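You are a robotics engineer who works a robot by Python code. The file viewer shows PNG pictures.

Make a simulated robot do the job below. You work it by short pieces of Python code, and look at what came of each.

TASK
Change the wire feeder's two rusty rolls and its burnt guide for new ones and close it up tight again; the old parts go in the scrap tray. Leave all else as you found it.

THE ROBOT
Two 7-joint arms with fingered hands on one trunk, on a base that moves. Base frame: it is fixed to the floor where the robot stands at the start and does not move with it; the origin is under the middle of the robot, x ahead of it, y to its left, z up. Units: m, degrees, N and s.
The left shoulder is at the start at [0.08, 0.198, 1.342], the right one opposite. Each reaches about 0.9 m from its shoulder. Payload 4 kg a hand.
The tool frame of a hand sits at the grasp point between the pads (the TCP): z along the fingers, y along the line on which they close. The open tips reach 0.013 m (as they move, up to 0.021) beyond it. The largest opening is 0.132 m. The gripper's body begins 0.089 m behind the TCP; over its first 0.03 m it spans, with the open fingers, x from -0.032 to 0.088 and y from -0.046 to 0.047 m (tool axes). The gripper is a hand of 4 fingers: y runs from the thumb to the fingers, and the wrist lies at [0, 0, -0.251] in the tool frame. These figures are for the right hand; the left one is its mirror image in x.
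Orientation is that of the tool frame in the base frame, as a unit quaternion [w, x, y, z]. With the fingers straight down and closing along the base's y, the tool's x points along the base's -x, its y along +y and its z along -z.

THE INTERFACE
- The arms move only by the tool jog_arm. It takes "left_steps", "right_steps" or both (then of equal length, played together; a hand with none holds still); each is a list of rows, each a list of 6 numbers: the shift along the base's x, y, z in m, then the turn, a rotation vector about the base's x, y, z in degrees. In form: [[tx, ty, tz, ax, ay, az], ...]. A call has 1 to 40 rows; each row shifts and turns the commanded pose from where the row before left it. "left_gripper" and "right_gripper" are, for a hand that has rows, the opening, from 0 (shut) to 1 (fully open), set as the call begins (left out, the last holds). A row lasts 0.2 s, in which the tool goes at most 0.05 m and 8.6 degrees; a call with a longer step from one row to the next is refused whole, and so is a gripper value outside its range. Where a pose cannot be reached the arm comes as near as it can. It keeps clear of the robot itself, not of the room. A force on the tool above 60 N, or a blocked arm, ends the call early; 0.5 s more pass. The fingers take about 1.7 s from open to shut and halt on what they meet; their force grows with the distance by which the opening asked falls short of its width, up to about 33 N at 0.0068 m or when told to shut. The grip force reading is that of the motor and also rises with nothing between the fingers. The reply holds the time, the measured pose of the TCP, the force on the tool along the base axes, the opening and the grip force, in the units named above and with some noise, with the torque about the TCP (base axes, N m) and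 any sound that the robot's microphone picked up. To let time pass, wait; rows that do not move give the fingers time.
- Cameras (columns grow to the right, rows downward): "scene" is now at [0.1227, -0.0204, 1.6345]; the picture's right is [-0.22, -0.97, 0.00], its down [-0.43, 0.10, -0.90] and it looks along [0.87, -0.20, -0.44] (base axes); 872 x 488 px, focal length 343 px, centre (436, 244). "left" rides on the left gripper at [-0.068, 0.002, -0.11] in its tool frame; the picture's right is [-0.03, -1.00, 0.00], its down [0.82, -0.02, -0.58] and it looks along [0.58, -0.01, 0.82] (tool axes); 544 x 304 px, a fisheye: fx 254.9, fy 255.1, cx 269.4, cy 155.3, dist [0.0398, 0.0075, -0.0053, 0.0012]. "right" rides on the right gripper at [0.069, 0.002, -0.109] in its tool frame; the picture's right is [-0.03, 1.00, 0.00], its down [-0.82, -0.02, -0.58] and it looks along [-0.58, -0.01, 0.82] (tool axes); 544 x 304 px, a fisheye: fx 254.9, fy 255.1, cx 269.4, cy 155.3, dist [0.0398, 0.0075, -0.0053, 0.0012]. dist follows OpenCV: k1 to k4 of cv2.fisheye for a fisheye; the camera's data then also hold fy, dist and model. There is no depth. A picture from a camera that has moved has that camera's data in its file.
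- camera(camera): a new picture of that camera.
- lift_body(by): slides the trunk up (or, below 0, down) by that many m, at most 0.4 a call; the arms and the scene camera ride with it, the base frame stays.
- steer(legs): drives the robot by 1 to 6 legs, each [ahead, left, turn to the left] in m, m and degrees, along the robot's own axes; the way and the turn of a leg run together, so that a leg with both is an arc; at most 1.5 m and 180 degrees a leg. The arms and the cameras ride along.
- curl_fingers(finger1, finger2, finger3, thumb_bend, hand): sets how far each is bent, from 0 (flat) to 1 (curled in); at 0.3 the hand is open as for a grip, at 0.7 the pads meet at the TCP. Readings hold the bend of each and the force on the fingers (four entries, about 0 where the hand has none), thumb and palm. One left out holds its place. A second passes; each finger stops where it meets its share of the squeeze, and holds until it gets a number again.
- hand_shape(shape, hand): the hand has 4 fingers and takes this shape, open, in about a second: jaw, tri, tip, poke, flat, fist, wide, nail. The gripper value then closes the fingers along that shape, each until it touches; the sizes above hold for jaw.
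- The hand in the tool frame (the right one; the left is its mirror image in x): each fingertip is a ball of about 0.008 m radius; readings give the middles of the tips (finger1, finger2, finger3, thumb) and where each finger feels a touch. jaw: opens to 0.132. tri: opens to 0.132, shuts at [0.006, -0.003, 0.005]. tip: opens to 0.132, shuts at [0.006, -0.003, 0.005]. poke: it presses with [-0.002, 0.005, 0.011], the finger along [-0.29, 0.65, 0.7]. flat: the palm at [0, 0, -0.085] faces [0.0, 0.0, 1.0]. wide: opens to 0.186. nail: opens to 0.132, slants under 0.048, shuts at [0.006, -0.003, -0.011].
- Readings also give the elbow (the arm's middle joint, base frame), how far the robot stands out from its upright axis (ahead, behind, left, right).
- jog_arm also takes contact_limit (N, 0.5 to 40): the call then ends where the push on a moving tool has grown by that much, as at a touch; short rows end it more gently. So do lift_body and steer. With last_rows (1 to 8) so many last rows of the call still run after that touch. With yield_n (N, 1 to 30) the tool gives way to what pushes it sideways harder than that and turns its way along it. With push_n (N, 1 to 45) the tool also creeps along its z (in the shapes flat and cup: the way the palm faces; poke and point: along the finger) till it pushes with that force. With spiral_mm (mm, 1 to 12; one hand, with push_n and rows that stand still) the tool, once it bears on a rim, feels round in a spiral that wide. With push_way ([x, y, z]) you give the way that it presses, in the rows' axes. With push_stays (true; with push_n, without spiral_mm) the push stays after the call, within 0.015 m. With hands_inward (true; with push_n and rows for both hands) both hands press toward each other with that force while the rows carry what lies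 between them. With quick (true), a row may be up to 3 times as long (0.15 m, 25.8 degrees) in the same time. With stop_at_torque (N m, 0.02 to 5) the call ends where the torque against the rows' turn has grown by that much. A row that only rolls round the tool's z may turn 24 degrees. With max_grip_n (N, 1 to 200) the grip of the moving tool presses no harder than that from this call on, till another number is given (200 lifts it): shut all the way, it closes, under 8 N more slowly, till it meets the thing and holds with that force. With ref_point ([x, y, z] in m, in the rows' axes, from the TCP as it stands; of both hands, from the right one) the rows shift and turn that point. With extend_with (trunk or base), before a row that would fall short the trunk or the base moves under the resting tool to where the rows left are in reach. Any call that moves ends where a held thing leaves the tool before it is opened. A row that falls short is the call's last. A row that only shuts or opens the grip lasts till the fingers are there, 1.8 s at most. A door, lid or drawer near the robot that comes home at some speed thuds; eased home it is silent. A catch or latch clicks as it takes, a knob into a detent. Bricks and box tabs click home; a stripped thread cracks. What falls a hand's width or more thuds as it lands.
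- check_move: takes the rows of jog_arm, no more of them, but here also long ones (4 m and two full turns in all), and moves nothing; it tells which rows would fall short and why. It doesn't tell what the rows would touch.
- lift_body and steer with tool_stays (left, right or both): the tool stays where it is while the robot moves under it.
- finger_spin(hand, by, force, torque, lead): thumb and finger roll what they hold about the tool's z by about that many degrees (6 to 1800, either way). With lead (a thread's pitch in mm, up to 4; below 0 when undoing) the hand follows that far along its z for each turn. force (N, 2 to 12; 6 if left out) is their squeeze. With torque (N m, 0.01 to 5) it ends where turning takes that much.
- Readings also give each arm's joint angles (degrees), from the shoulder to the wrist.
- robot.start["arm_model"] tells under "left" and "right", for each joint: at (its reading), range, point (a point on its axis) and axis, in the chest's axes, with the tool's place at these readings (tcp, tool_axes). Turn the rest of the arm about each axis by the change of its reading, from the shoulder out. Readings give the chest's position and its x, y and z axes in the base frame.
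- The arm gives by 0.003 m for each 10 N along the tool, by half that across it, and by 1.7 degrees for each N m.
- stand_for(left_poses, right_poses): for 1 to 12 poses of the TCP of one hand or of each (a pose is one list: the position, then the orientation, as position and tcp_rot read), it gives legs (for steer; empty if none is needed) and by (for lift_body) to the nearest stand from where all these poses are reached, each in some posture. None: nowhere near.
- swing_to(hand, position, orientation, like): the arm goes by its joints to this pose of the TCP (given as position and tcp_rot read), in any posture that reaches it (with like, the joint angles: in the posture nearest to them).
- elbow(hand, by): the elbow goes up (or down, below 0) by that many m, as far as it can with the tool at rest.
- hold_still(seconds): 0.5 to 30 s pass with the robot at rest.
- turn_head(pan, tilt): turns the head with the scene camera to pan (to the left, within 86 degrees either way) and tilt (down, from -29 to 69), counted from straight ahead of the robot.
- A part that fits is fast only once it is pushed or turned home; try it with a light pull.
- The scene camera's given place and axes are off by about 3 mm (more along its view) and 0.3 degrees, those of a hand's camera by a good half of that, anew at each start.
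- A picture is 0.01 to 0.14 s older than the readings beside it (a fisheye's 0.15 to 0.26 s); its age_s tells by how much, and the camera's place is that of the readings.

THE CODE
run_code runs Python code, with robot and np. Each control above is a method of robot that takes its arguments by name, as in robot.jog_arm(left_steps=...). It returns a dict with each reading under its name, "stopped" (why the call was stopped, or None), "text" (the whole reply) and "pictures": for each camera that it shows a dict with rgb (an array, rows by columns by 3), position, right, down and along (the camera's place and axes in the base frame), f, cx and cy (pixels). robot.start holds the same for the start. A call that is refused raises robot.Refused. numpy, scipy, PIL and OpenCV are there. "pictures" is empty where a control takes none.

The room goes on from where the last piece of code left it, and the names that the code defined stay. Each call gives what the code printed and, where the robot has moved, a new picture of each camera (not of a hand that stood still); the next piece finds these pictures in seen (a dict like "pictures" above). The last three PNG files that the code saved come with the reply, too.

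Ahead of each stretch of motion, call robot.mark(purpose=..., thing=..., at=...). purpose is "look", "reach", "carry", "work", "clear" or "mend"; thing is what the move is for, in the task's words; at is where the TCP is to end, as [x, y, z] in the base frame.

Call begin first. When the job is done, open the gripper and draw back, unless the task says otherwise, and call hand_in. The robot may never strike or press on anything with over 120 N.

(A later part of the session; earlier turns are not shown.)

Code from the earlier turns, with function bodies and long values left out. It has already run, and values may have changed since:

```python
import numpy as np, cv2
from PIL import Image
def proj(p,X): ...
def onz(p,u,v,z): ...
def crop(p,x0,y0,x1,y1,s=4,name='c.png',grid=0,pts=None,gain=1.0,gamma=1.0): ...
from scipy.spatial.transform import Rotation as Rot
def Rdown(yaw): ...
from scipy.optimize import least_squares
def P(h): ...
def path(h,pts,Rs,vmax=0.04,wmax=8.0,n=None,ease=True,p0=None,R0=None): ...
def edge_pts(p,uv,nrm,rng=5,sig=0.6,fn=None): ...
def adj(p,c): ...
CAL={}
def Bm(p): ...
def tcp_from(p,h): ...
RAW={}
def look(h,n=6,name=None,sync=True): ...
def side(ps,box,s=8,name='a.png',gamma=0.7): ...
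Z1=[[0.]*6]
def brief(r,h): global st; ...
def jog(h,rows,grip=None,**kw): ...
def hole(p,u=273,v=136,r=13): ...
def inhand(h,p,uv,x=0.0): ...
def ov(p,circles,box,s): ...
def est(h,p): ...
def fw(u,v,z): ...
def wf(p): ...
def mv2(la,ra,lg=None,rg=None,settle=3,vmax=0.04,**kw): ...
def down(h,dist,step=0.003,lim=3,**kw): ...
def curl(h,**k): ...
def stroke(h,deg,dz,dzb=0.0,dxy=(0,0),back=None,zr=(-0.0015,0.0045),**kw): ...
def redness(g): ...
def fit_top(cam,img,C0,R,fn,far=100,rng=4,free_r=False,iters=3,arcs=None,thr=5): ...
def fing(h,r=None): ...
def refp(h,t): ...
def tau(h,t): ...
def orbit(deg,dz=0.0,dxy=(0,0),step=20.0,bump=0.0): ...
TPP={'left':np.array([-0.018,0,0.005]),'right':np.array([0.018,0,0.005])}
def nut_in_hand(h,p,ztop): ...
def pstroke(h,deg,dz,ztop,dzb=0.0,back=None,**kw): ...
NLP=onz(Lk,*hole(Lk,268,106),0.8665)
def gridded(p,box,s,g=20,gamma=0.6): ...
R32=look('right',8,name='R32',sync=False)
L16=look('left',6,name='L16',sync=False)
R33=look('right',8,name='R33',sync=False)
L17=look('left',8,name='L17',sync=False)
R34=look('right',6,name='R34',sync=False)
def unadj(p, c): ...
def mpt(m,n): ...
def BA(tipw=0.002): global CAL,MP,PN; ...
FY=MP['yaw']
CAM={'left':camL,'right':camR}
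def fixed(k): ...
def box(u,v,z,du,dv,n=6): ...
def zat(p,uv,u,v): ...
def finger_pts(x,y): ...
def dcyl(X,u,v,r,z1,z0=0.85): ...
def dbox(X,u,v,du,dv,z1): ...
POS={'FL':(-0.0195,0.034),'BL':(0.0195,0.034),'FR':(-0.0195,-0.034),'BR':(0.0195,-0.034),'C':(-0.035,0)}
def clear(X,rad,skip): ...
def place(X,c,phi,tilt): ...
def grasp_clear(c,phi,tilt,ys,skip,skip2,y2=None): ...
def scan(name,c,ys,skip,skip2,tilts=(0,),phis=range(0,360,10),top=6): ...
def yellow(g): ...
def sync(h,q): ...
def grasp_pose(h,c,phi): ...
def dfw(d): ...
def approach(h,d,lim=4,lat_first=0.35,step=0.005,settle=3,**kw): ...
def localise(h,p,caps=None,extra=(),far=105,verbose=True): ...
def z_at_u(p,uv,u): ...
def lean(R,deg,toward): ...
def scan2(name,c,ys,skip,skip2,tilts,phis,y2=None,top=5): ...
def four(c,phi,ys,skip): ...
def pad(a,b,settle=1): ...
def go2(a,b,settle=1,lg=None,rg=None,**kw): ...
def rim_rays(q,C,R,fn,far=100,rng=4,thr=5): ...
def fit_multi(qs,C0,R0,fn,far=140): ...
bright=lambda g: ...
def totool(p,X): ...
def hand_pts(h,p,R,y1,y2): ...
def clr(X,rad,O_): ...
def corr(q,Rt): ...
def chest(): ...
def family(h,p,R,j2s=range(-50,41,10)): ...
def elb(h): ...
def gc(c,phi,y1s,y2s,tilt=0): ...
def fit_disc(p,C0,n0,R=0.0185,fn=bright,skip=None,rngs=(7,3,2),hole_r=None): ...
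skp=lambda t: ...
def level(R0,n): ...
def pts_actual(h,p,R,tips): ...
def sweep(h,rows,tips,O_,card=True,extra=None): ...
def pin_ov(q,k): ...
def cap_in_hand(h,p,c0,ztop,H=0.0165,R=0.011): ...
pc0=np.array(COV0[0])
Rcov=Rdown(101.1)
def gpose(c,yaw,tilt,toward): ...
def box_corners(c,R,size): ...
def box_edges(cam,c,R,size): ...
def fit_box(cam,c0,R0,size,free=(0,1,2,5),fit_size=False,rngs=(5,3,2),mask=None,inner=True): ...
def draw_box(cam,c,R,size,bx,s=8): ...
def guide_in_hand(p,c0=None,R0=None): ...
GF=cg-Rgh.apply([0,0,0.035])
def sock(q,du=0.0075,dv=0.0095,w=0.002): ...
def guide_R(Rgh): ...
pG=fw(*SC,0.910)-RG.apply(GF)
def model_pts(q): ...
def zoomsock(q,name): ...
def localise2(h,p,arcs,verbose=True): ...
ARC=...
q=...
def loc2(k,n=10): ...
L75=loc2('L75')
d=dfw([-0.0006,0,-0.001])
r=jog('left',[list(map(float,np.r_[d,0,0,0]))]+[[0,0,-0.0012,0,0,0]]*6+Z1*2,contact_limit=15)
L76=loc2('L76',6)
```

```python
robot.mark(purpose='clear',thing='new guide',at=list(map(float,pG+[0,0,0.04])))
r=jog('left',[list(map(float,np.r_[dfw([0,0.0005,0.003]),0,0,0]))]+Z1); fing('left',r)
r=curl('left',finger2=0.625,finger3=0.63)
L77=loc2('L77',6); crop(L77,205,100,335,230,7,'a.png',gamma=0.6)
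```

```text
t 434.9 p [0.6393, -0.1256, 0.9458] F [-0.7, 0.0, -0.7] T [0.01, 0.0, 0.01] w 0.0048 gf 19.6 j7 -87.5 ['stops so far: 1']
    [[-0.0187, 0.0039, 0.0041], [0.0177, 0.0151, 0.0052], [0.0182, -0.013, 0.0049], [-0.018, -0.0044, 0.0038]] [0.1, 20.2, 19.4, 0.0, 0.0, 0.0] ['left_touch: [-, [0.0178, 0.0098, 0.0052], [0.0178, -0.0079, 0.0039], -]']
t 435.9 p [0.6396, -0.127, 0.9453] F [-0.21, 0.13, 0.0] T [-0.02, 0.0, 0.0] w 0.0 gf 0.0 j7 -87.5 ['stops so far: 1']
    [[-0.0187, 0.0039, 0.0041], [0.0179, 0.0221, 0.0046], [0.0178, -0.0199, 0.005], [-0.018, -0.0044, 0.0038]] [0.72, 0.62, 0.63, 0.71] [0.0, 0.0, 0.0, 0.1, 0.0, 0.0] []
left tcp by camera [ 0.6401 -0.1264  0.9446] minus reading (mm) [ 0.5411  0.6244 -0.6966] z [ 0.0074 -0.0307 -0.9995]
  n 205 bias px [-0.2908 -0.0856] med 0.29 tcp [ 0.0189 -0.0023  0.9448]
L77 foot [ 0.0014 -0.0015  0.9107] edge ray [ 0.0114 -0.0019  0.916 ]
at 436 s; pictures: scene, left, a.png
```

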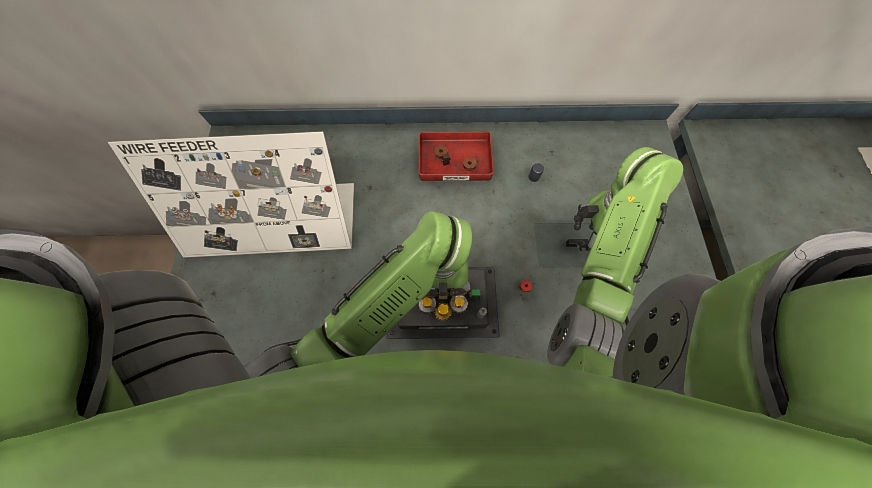

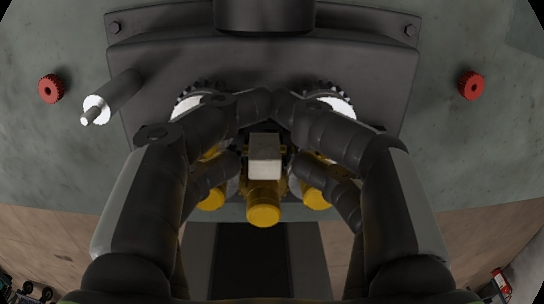

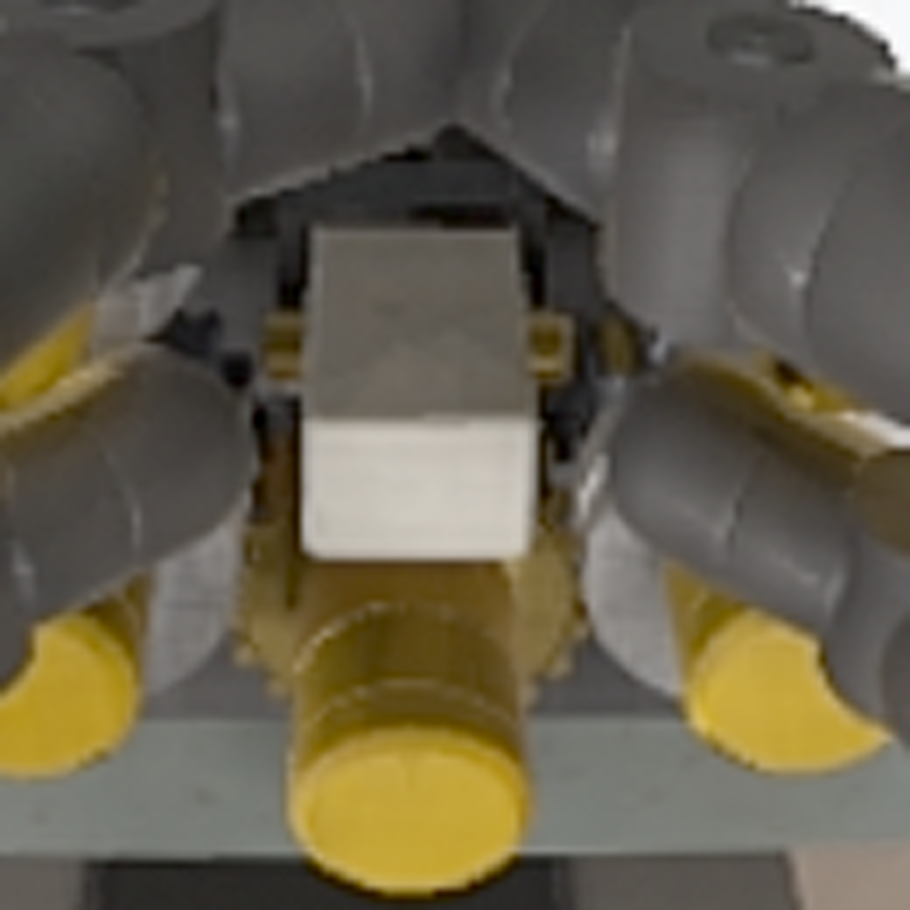

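```python
r=jog('left',[[0,0,0.003,0,0,0],[0,0,0.006,0,0,0],[0,0,0.01,0,0,0],[0,0,0.012,0,0,0],[0,0,0.009,0,0,0]]+Z1*1); fing('left',r)
p=look('left',8,'L78',sync=False); L78=localise('left',p); crop(p,145,45,385,215,5,'a.png',gamma=0.7)
s=look('scene',8); crop(s,385,255,505,345,10,'b.png',gamma=0.8)
p=look('right',6,'R92',sync=False); R92=p
print([k for k in RAW if k.startswith('R')]); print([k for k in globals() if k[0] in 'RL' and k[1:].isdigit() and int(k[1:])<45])
```

```text
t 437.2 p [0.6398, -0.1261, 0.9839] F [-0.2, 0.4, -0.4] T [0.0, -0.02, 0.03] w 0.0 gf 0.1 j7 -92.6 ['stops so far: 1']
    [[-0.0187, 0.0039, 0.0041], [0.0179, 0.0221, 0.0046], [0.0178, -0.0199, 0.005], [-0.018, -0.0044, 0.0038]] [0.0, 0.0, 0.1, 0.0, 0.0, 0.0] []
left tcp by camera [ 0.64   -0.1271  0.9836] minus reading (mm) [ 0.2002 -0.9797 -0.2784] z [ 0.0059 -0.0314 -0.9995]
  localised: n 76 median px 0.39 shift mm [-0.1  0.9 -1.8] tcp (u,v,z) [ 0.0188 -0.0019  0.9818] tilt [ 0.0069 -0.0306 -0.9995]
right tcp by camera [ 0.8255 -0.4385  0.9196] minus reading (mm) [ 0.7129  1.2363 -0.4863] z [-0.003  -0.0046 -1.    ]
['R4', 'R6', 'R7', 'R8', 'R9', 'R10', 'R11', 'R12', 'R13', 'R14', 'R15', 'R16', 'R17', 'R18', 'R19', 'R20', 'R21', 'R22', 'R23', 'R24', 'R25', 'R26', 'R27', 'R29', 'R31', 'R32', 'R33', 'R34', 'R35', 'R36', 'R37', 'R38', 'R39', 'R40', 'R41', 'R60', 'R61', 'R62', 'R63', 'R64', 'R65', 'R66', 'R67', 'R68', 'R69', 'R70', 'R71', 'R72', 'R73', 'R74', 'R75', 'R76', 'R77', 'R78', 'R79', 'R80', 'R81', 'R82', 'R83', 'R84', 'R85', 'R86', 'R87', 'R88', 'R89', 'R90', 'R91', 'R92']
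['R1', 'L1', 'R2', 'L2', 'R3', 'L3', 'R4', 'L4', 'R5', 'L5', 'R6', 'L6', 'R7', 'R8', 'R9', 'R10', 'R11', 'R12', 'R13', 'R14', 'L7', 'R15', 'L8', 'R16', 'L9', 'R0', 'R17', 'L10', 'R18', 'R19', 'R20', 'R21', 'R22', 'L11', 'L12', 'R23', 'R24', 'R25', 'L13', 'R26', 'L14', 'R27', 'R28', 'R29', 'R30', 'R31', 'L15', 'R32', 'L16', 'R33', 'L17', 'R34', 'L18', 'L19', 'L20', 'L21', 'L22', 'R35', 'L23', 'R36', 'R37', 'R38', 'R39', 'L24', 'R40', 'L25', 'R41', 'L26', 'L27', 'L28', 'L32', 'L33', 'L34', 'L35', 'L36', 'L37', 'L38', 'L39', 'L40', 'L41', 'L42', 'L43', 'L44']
at 437 s; pictures: scene, left, a.png, b.png
```

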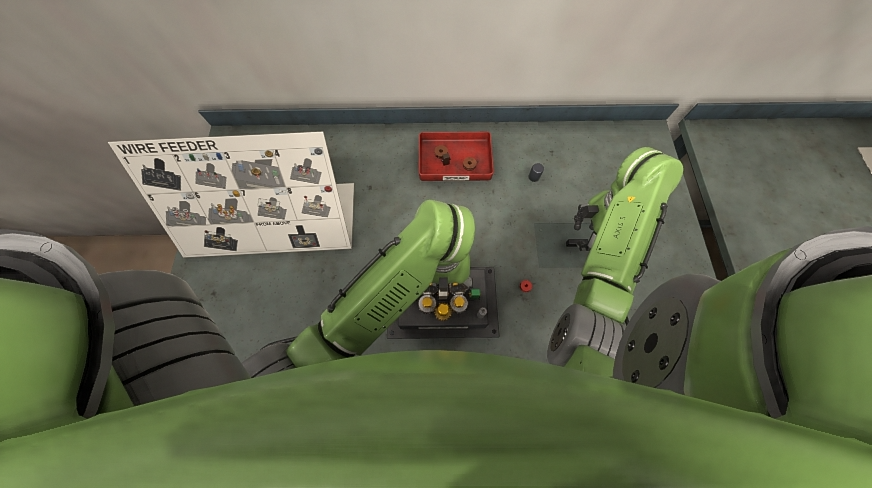

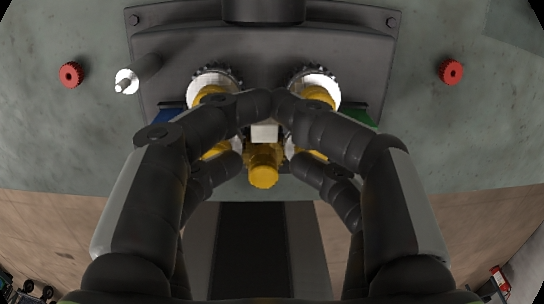

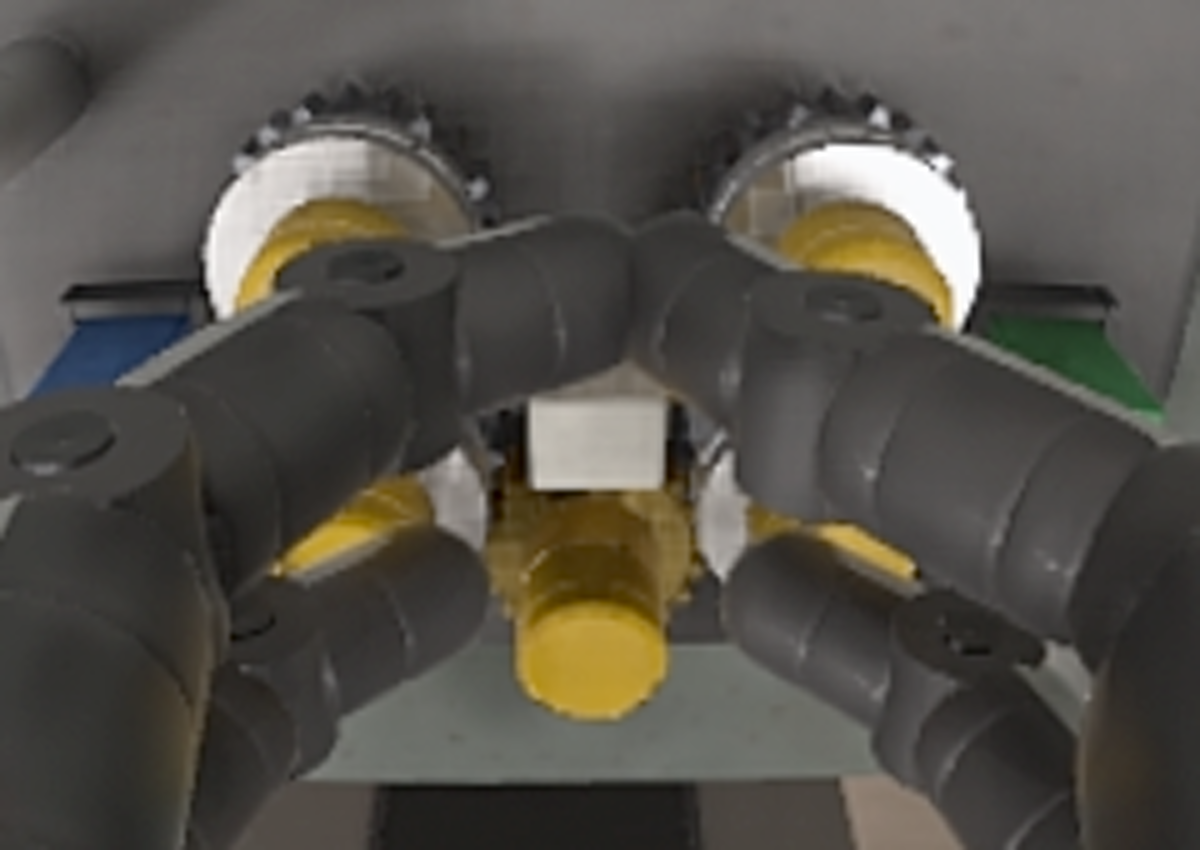

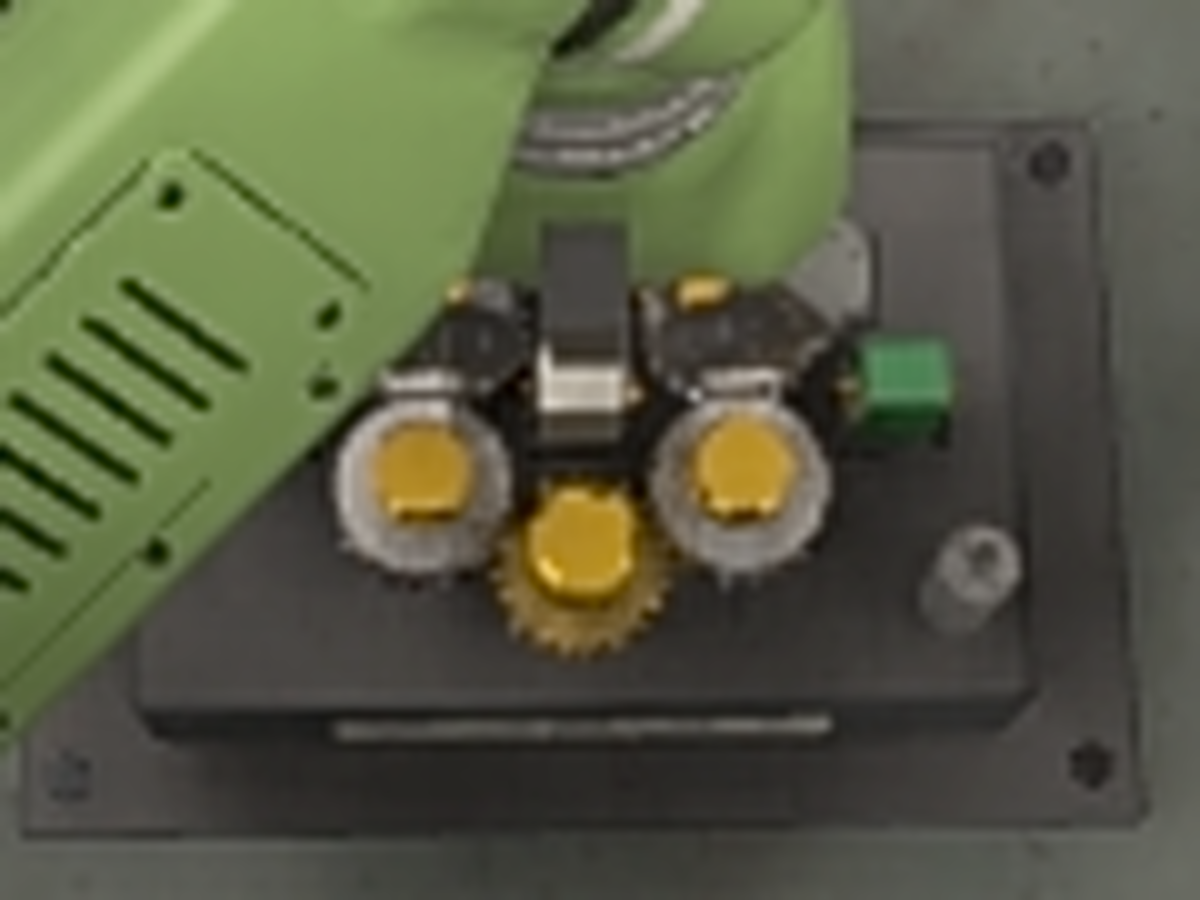

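```python
for uv in [(250.6,124.4),(278.2,124.5),(277.8,142.6),(251.4,142.6)]: print(wf(onz(L78,*uv,0.945)))
ims=[np.hstack([R32['rgb'],R33['rgb']]),np.hstack([R34['rgb'],R92['rgb']]),np.hstack([L16['rgb'],L17['rgb']])]
im=np.vstack(ims); Image.fromarray(cv2.resize((255*(im/255.)**0.75).astype(np.uint8),None,fx=1.5,fy=1.5,interpolation=cv2.INTER_CUBIC)).save('a.png')
for k in ('R32','R33','R34','L16','L17'): q=globals()[k]; print(k,wf(q['tcp']),np.degrees(np.arctan2(-q['R'].apply([0,1,0])[0],q['R'].apply([0,1,0])[1])))
```

```text
[0.0084 0.0083 0.945 ]
[ 0.0084 -0.0095  0.945 ]
[-0.0054 -0.0098  0.945 ]
[-0.0055  0.008   0.945 ]
R32 [-0.0001 -0.0003  0.9756] 101.05533386579832
R33 [-0.0013  0.0005  0.9963] 100.96506567117503
R34 [ 0.1398 -0.3408  0.8723] 101.04868118297148
L16 [-0.0011  0.1887  0.9838] 100.83103291751216
L17 [-0.0012  0.1888  0.9837] 100.8300245986152
at 437 s; pictures: a.png
```

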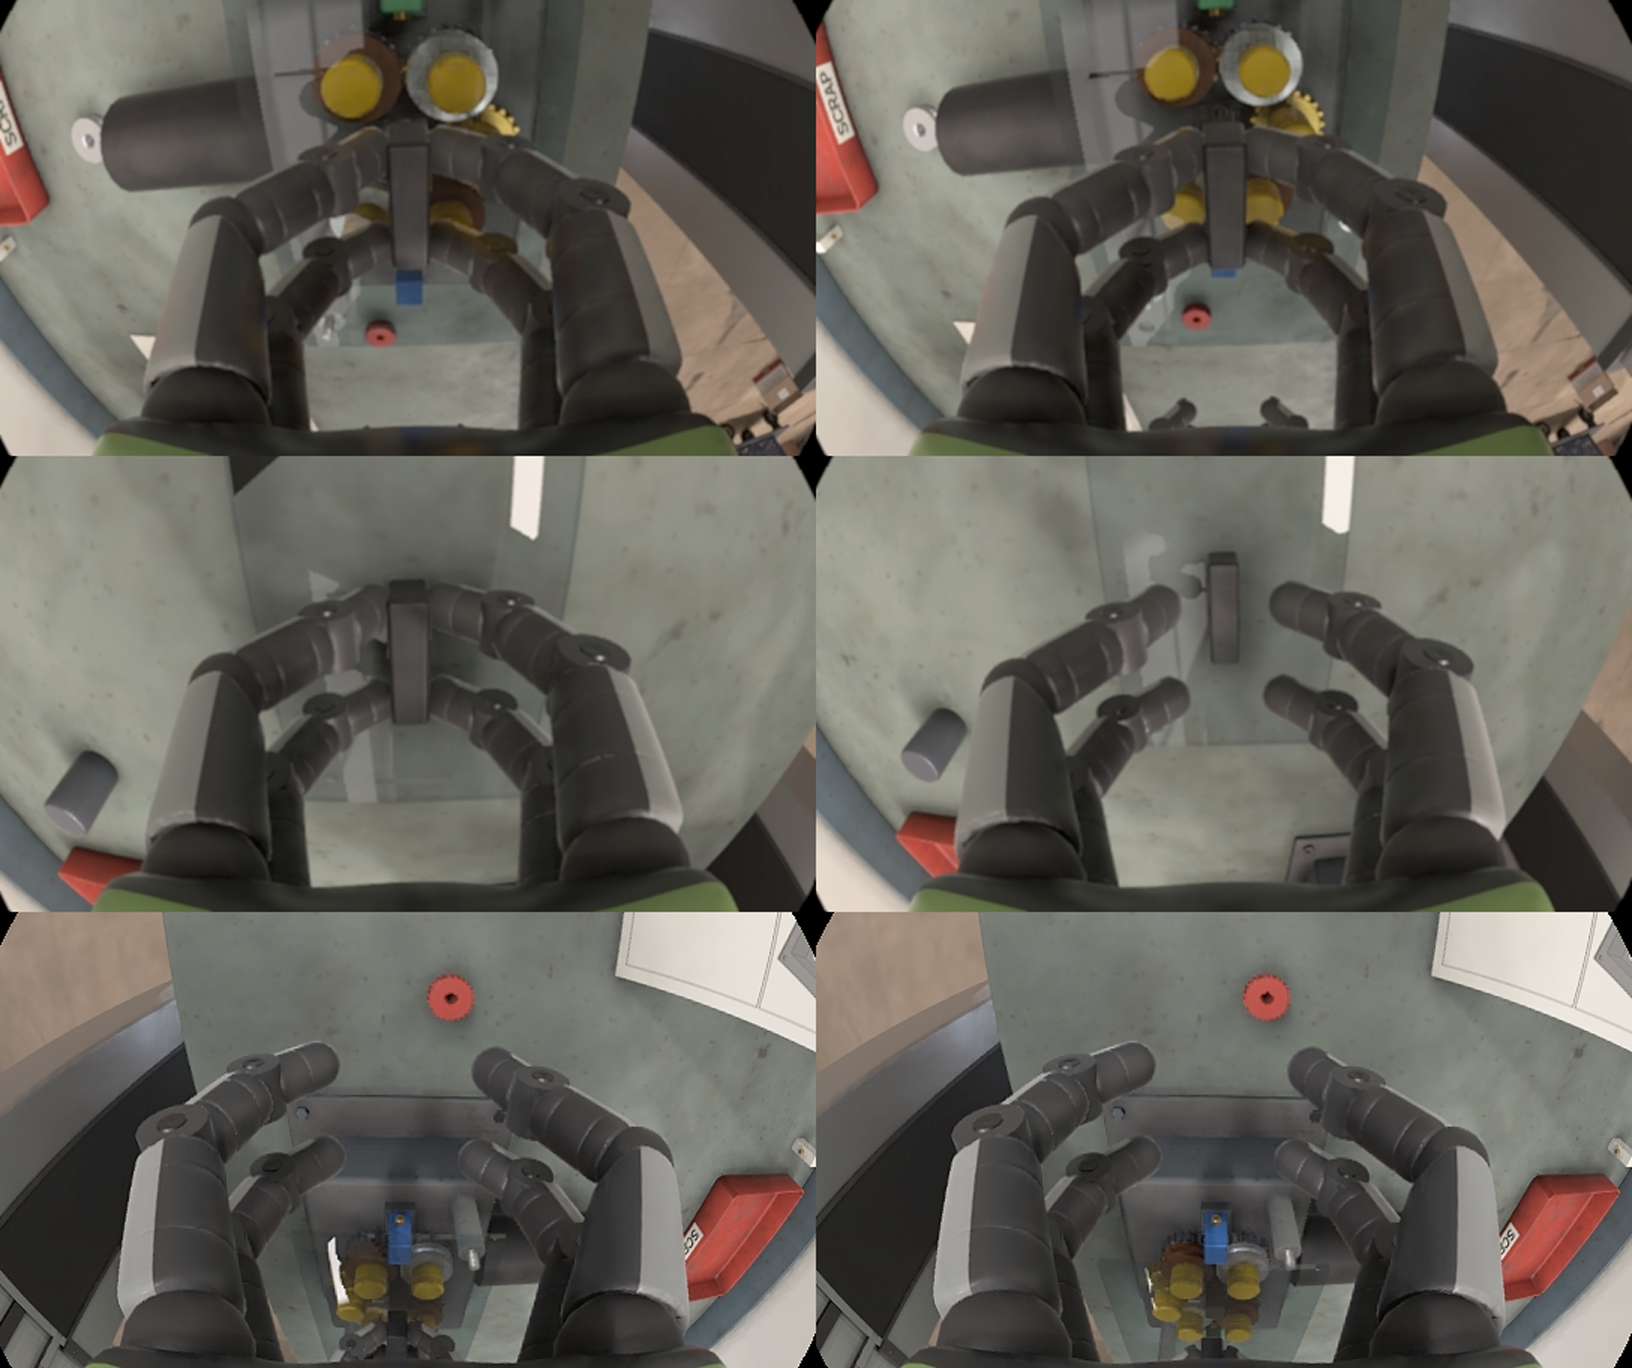

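```python
def handle_fit(p,ztop):
    cam=dict(CAM['right']); cam['rgb']=np.clip(255*(p['rgb']/255.)**0.5*1.3,0,255).astype(np.uint8)
    return cam
for q,nm in ((R34,'R34'),(R92,'R92')): print(nm,q['tcp'])
side([R32,R34,R92],(245,55,300,190),6,'a.png',gamma=0.5)
sync('left',L78); est('right',R92)
RL=Rdown(105); pLh=np.r_[np.array(NLP)[:2],0.98]-RL.apply(TPP['left']*[1,1,0]); print(wf(pLh))
a=path('left',[fw(0.022,0.08,0.995),pLh],[Rdown(55),RL],vmax=0.02)
print(len(a),robot.check_move(left_steps=a)['text'][:60])
for uv in [(260.7,70.5),(280,70.3),(262.3,137.3),(280.3,137.3)]: print(wf(onz(R92,*uv,0.875)))
```

```text
R34 [ 0.8231 -0.436   0.8723]
R92 [ 0.8255 -0.4385  0.9196]
[0.027  0.1857 0.98  ]
14 every row is in reach
left fingertips at the last pose, as n
[ 0.1481 -0.3657  0.875 ]
[ 0.1361 -0.3655  0.875 ]
[ 0.149 -0.317  0.875]
[ 0.1362 -0.3167  0.875 ]
at 437 s; pictures: scene, a.png
```

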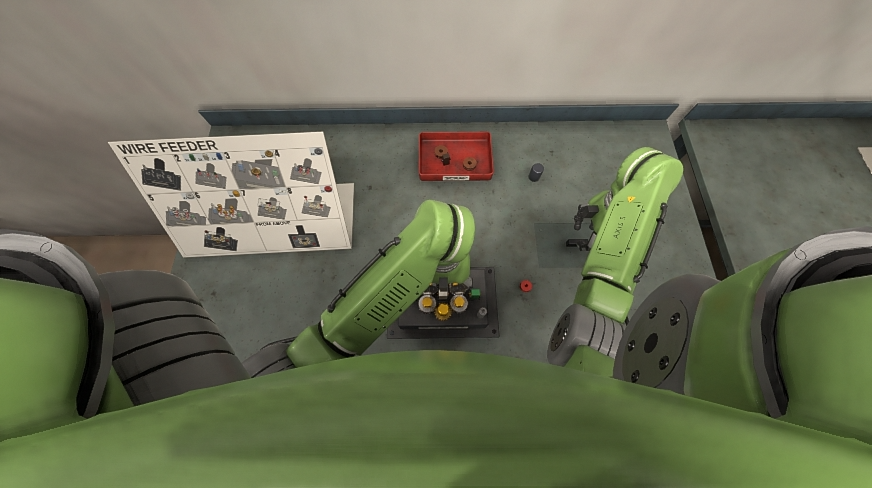

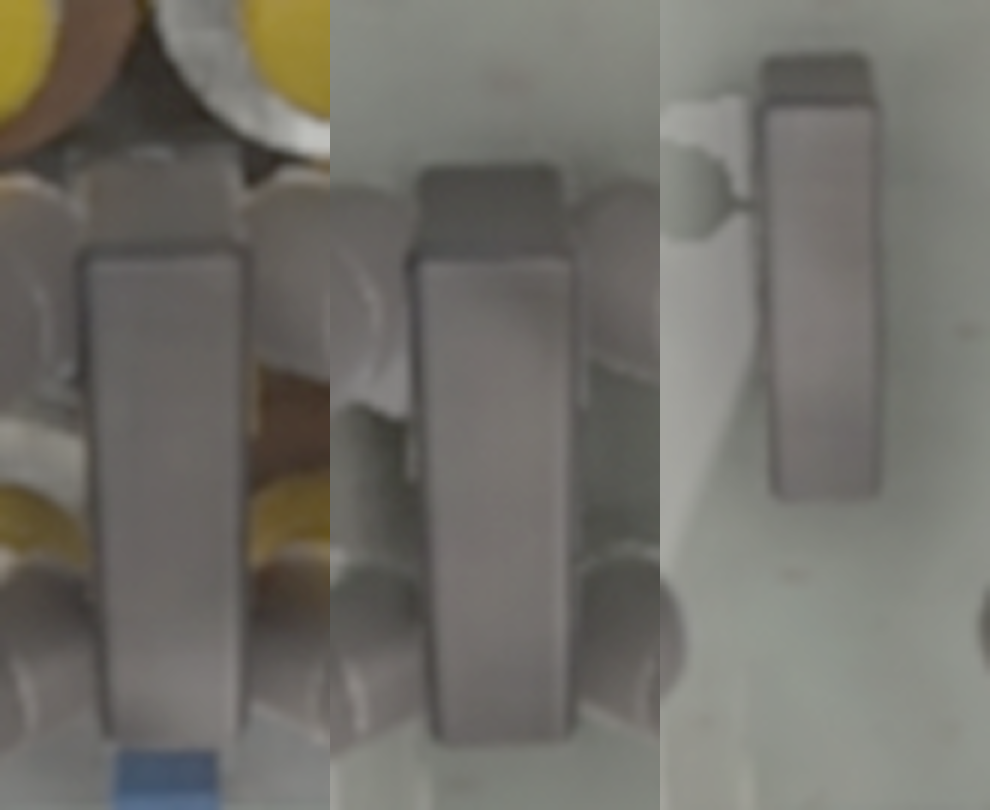

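```python
tg=fw(0.1415,-0.341,0.874)
b=path('right',[tg],[Rcov],vmax=0.007,p0=R92['tcp'])
robot.mark(purpose='reach',thing='cover',at=list(map(float,tg)))
r=go2(a,b,settle=2); fing('left',r); fing('right',r); elb('left')
p=look('right',6,'R93',sync=False); R93=p; side([R32,R34,R93],(235,55,310,190),6,'a.png',gamma=0.5)
p=look('left',6,'L79',sync=False); L79=localise('left',p); crop(p,170,130,370,304,6,'b.png',gamma=0.7)
```

```text
t 441.3 p [0.6102, 0.0605, 0.9836] F [0.07, 0.08, 0.11] T [0.0, 0.0, -0.01] w 0.0 gf 0.2 j7 -42.4 ['stops so far: 1']
t 441.3 p [0.8245, -0.4344, 0.8747] F [-0.02, 0.18, 0.02] T [-0.03, 0.0, 0.0] w 0.0277 gf 0.0 j7 -64.1 ['stops so far: 1']
    [[-0.0187, 0.0039, 0.0041], [0.0179, 0.0221, 0.0046], [0.0178, -0.0199, 0.005], [-0.018, -0.0044, 0.0038]] [0.0, 0.0, 0.0, 0.0, 0.1, 0.0] []
    [[0.0182, 0.0225, 0.0053], [-0.0181, 0.0201, 0.0049], [-0.0174, -0.0202, 0.0046], [0.0175, -0.0221, 0.0048]] [0.1, 0.0, 0.0, 0.0, 0.1, 0.0] []
   q [-7.4, -57.1, 57.8, 108.7, 125.4, 140.9, -42.4] link end [-0.062  0.216 -0.091] elbow [-0.024  0.211 -0.259] chest z 1.4246
right tcp by camera [ 0.8253 -0.4347  0.8749] minus reading (mm) [ 0.8445 -0.2731  0.166 ] z [-0.0028 -0.0038 -1.    ]
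left tcp by camera [0.6103 0.0604 0.9812] minus reading (mm) [ 0.1071 -0.0569 -2.36  ] z [-0.0008 -0.0009 -1.    ]
  localised: n 205 median px 0.30 shift mm [ 0.8  0.1 -0.9] tcp (u,v,z) [0.0259 0.187  0.9803] tilt [-0.0003  0.0005 -1.    ]
at 441 s; pictures: scene, right, left, a.png, b.png
```

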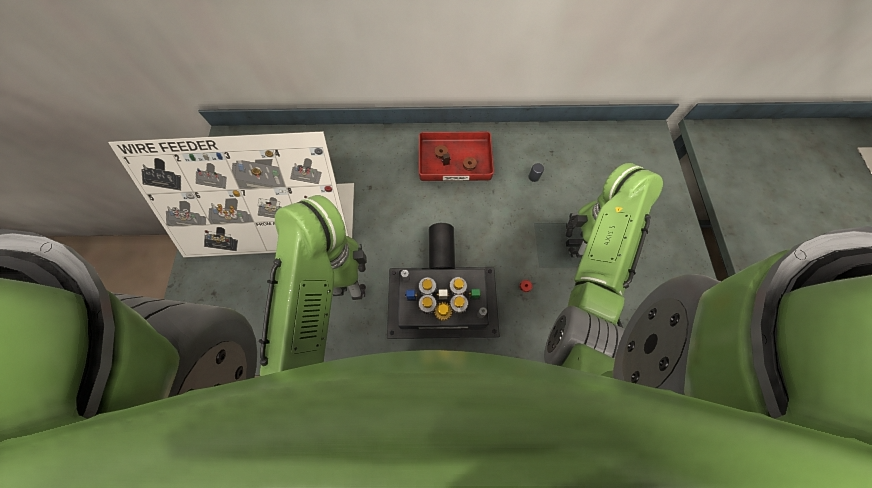

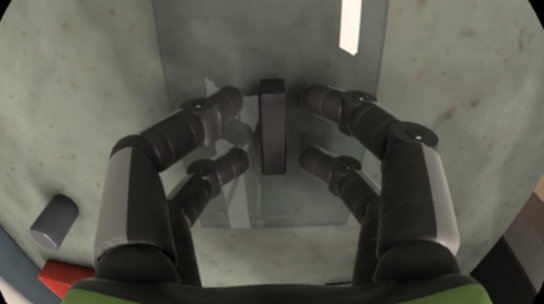

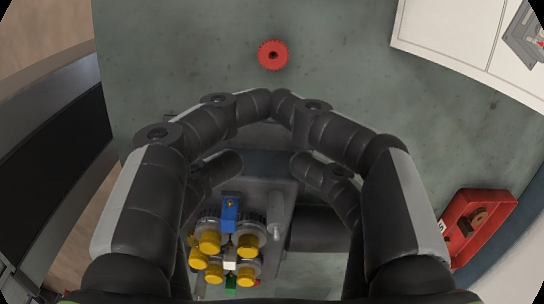

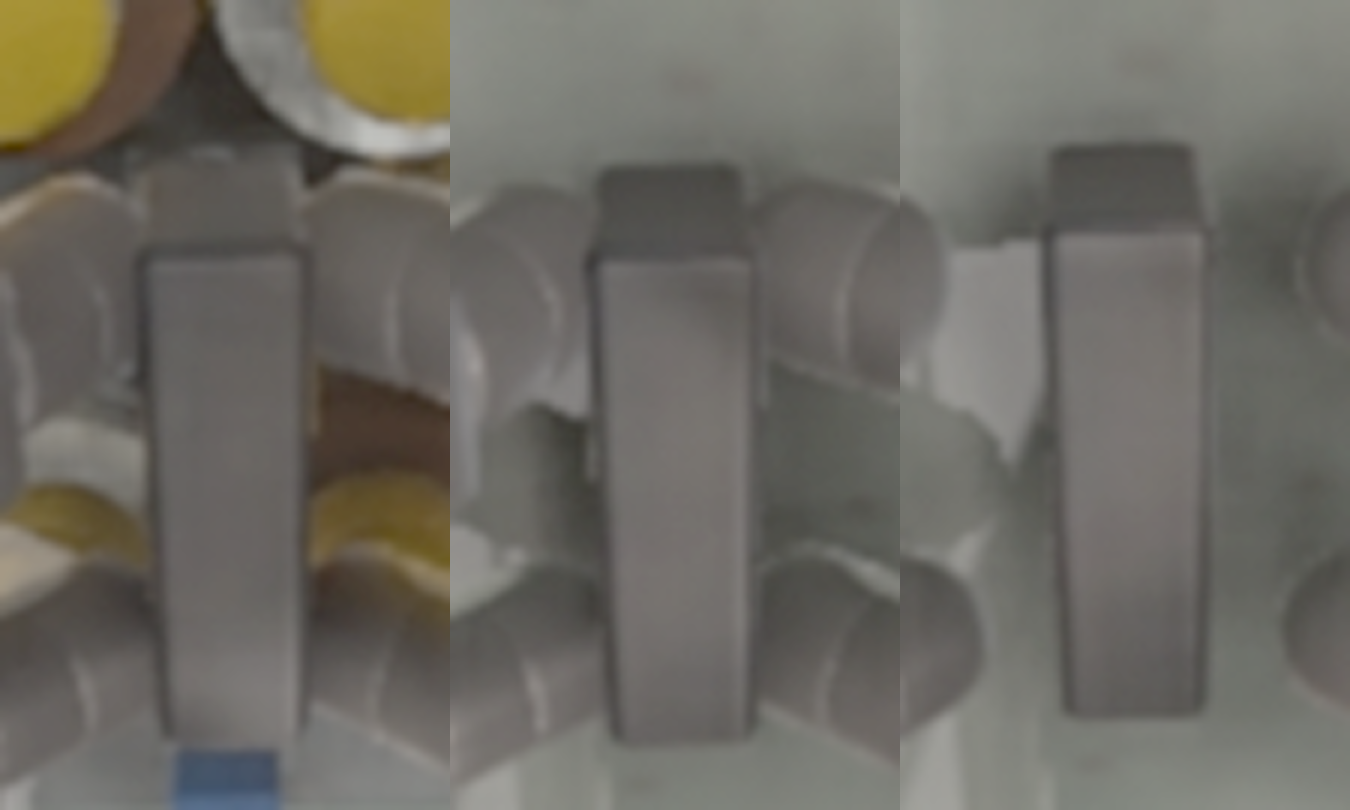

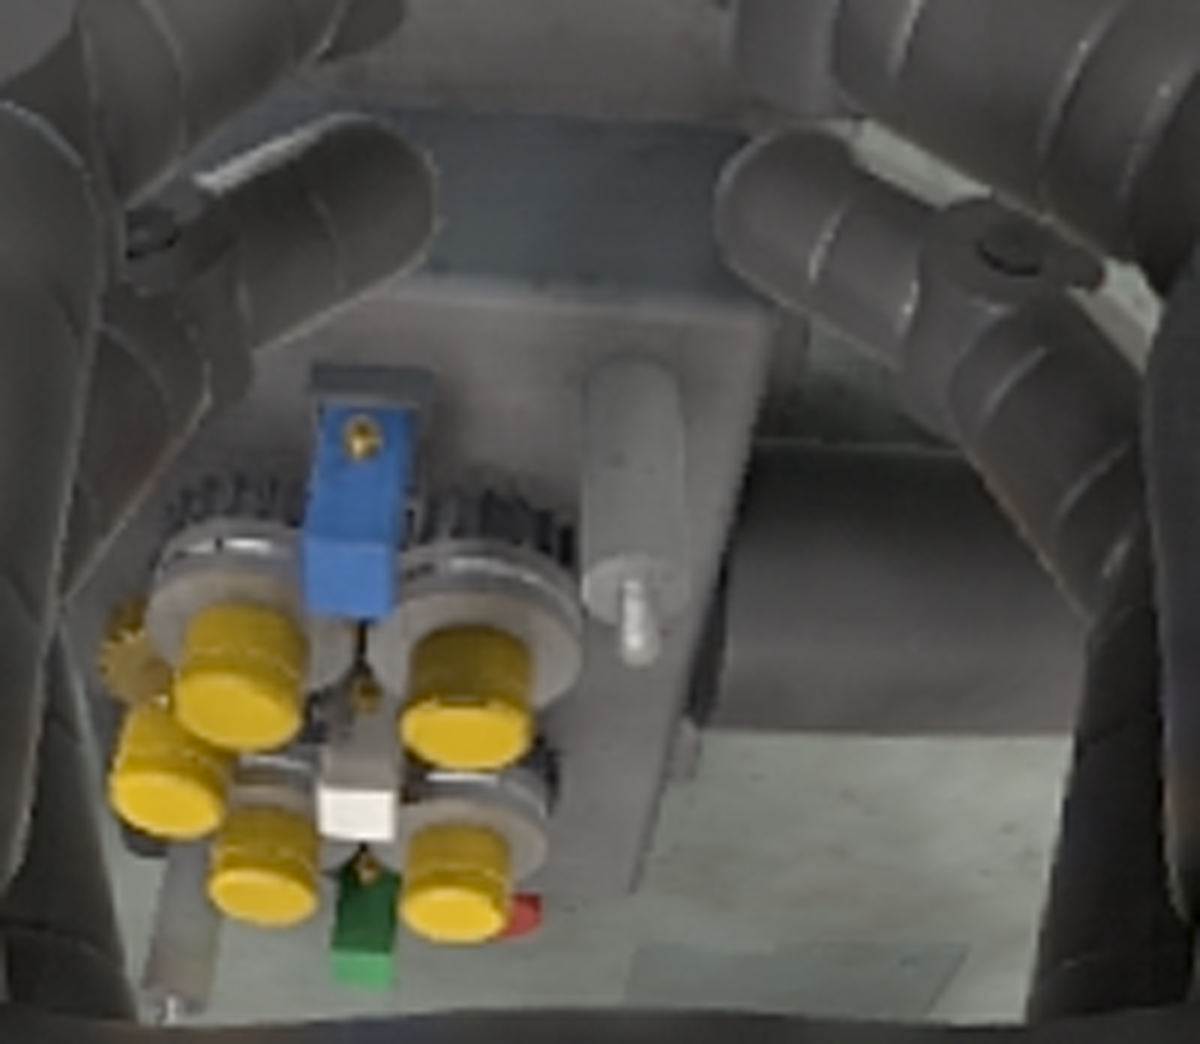

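```python
d=R93['R'].apply([0.001,0.0003,0.0025])
r=jog('right',[list(map(float,np.r_[d,0,0,0]))]+Z1*6,grip=0.0,max_grip_n=30); fing('right',r)
p=look('right',6,'R94',sync=False); R94=p; side([R32,R34,R94],(235,55,310,190),6,'a.png',gamma=0.5)
```

```text
t 442.9 p [0.8243, -0.4363, 0.8714] F [0.18, -0.01, -0.03] T [-0.01, 0.02, -0.02] w 0.0117 gf 29.5 j7 -64.2 ['stops so far: 1']
    [[0.0175, 0.011, 0.0036], [-0.0175, 0.012, 0.004], [-0.0185, -0.0108, 0.0039], [0.0176, -0.0107, 0.0036]] [26.3, 26.1, 25.9, 0.0, 26.7, 0.1] ['right_touch: [[0.0175, 0.0072, 0.0035], [-0.0185, 0.0069, 0.0046], [-0.0182, -0.0069, 0.0039], [0.0179, -0.0064, 0.0037]]']
right tcp by camera [ 0.8244 -0.4366  0.8713] minus reading (mm) [ 0.1289 -0.3076 -0.0536] z [-0.0038 -0.0043 -1.    ]
at 443 s; pictures: scene, right, a.png
```

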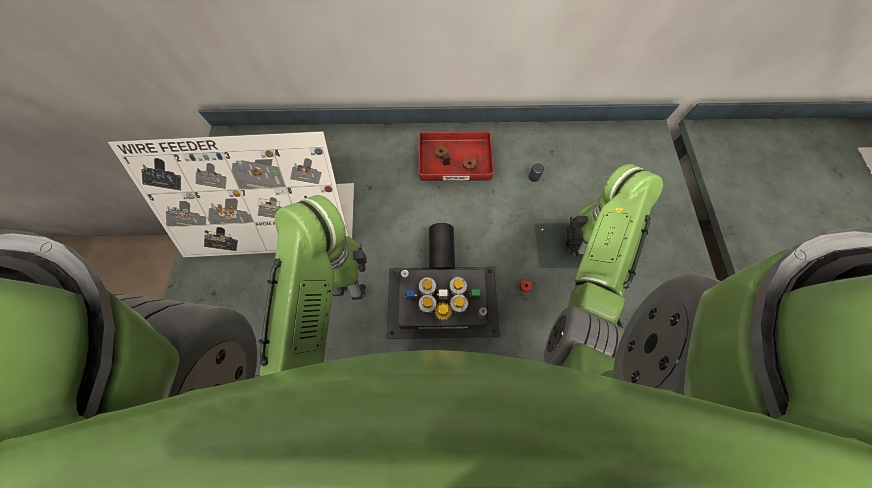

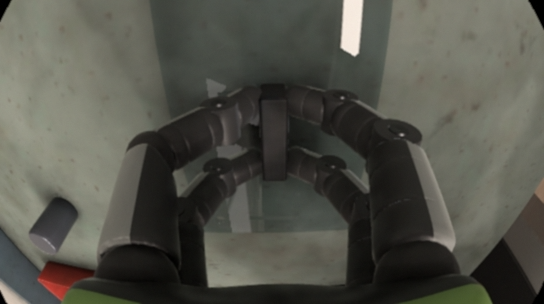

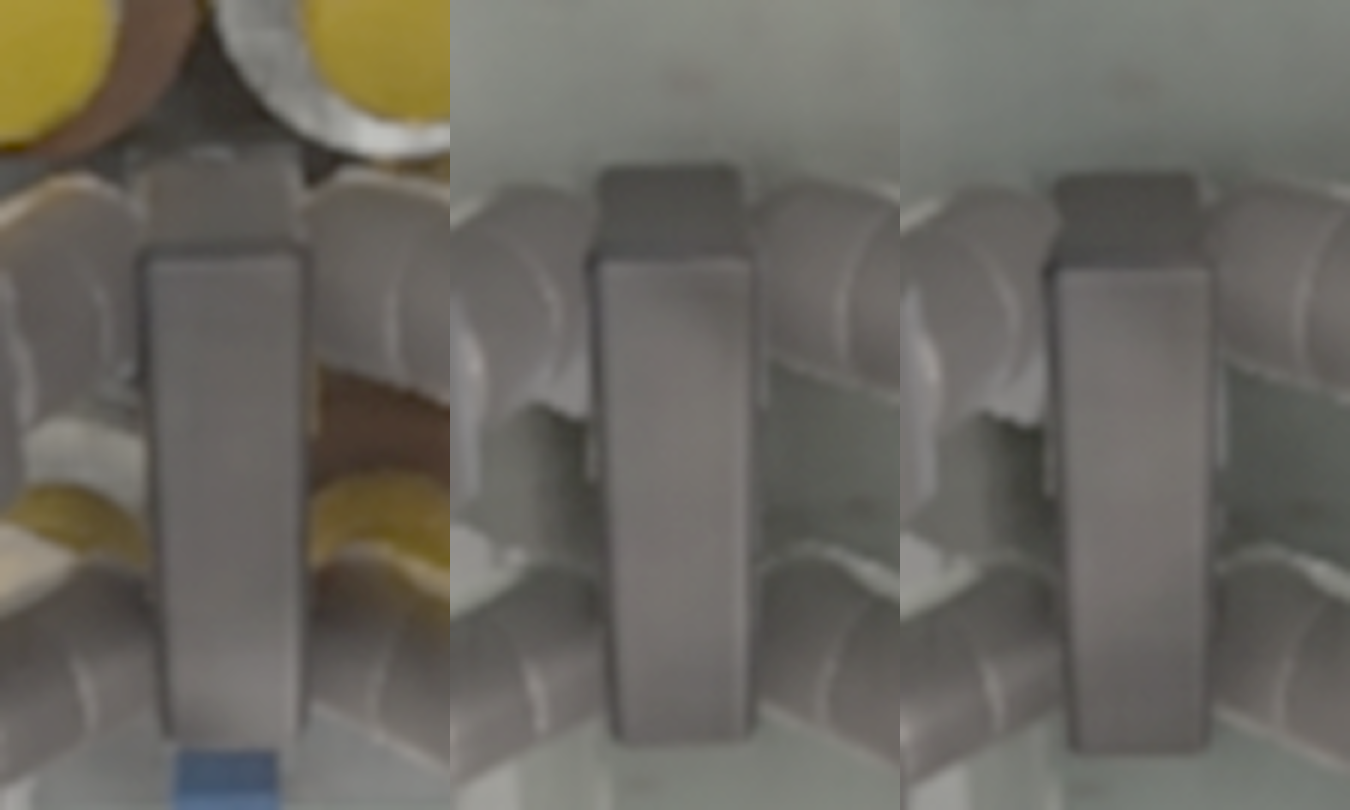

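```python
est('right',R94)
R32l=localise('right',R32,caps={'BR','FR'})
robot.mark(purpose='carry',thing='cover',at=list(map(float,pc0)))
b=path('right',[P('right')+[0,0,0.025],fw(0.142,-0.315,0.93),fw(0.14,-0.225,0.985),fw(0.10,-0.13,1.003),fw(0.012,-0.02,1.003),pc0+[0,0,0.019]],[Rcov]*6,vmax=0.02)
print(len(b),robot.check_move(right_steps=b+Z1*3)['text'][:40])
r=jog('right',b+Z1*3); fing('right',r); elb('right')
p=look('right',6,'R95',sync=False); R95=localise('right',p,caps={'BR','FR'})
side([R33,R95],(170,0,370,240),4,'a.png',gamma=0.7)
p=look('left',6,'L80',sync=False); L80=p; crop(p,220,170,330,304,8,'b.png',gamma=0.7)
```

```text
localised: n 76 median px 0.28 shift mm [-1.4  0.5 -0.5] tcp (u,v,z) [-0.0014  0.0004  0.9752] tilt [-0.0017 -0.0024 -1.    ]
25 every row is in reach
right fingertips a
t 445.3 p [0.8052, -0.3511, 0.977] F [0.1, -1.0, -2.2] T [0.01, 0.0, -0.01] w 0.0117 gf 30.4 j7 -63.4 ['stops so far: 2', "stopped in row 10 (right hand): the arm was blocked (arm near the robot's body); the commanded pose is now the measured one"]
    [[0.0175, 0.011, 0.0036], [-0.0175, 0.012, 0.004], [-0.0185, -0.0108, 0.0039], [0.0176, -0.0107, 0.0036]] [26.4, 26.4, 25.8, 0.1, 26.8, 0.0] ['right_touch: [[0.0178, 0.0073, 0.0039], [-0.0176, 0.007, 0.0041], [-0.0183, -0.0072, 0.0038], [0.0182, -0.0066, 0.0046]]']
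   q [12.4, -39.5, 73.5, 72.3, 129.5, 134.6, -63.4] link end [-0.027 -0.175 -0.129] elbow [ 0.095 -0.201 -0.248] chest z 1.4242
right tcp by camera [ 0.8077 -0.3513  0.9763] minus reading (mm) [ 2.5184 -0.1529 -0.726 ] z [ 0.0066 -0.0066 -1.    ]
  localised: n 0 median px -1.00 shift mm [ 0.  0. -0.] tcp (u,v,z) [ 0.1408 -0.2547  0.9763] tilt [ 0.0066 -0.0066 -1.    ]
left tcp by camera [0.6106 0.0603 0.9811] minus reading (mm) [ 0.1925 -0.1433 -2.4707] z [-0.001  -0.0007 -1.    ]
at 445 s; pictures: scene, right, a.png, b.png
```

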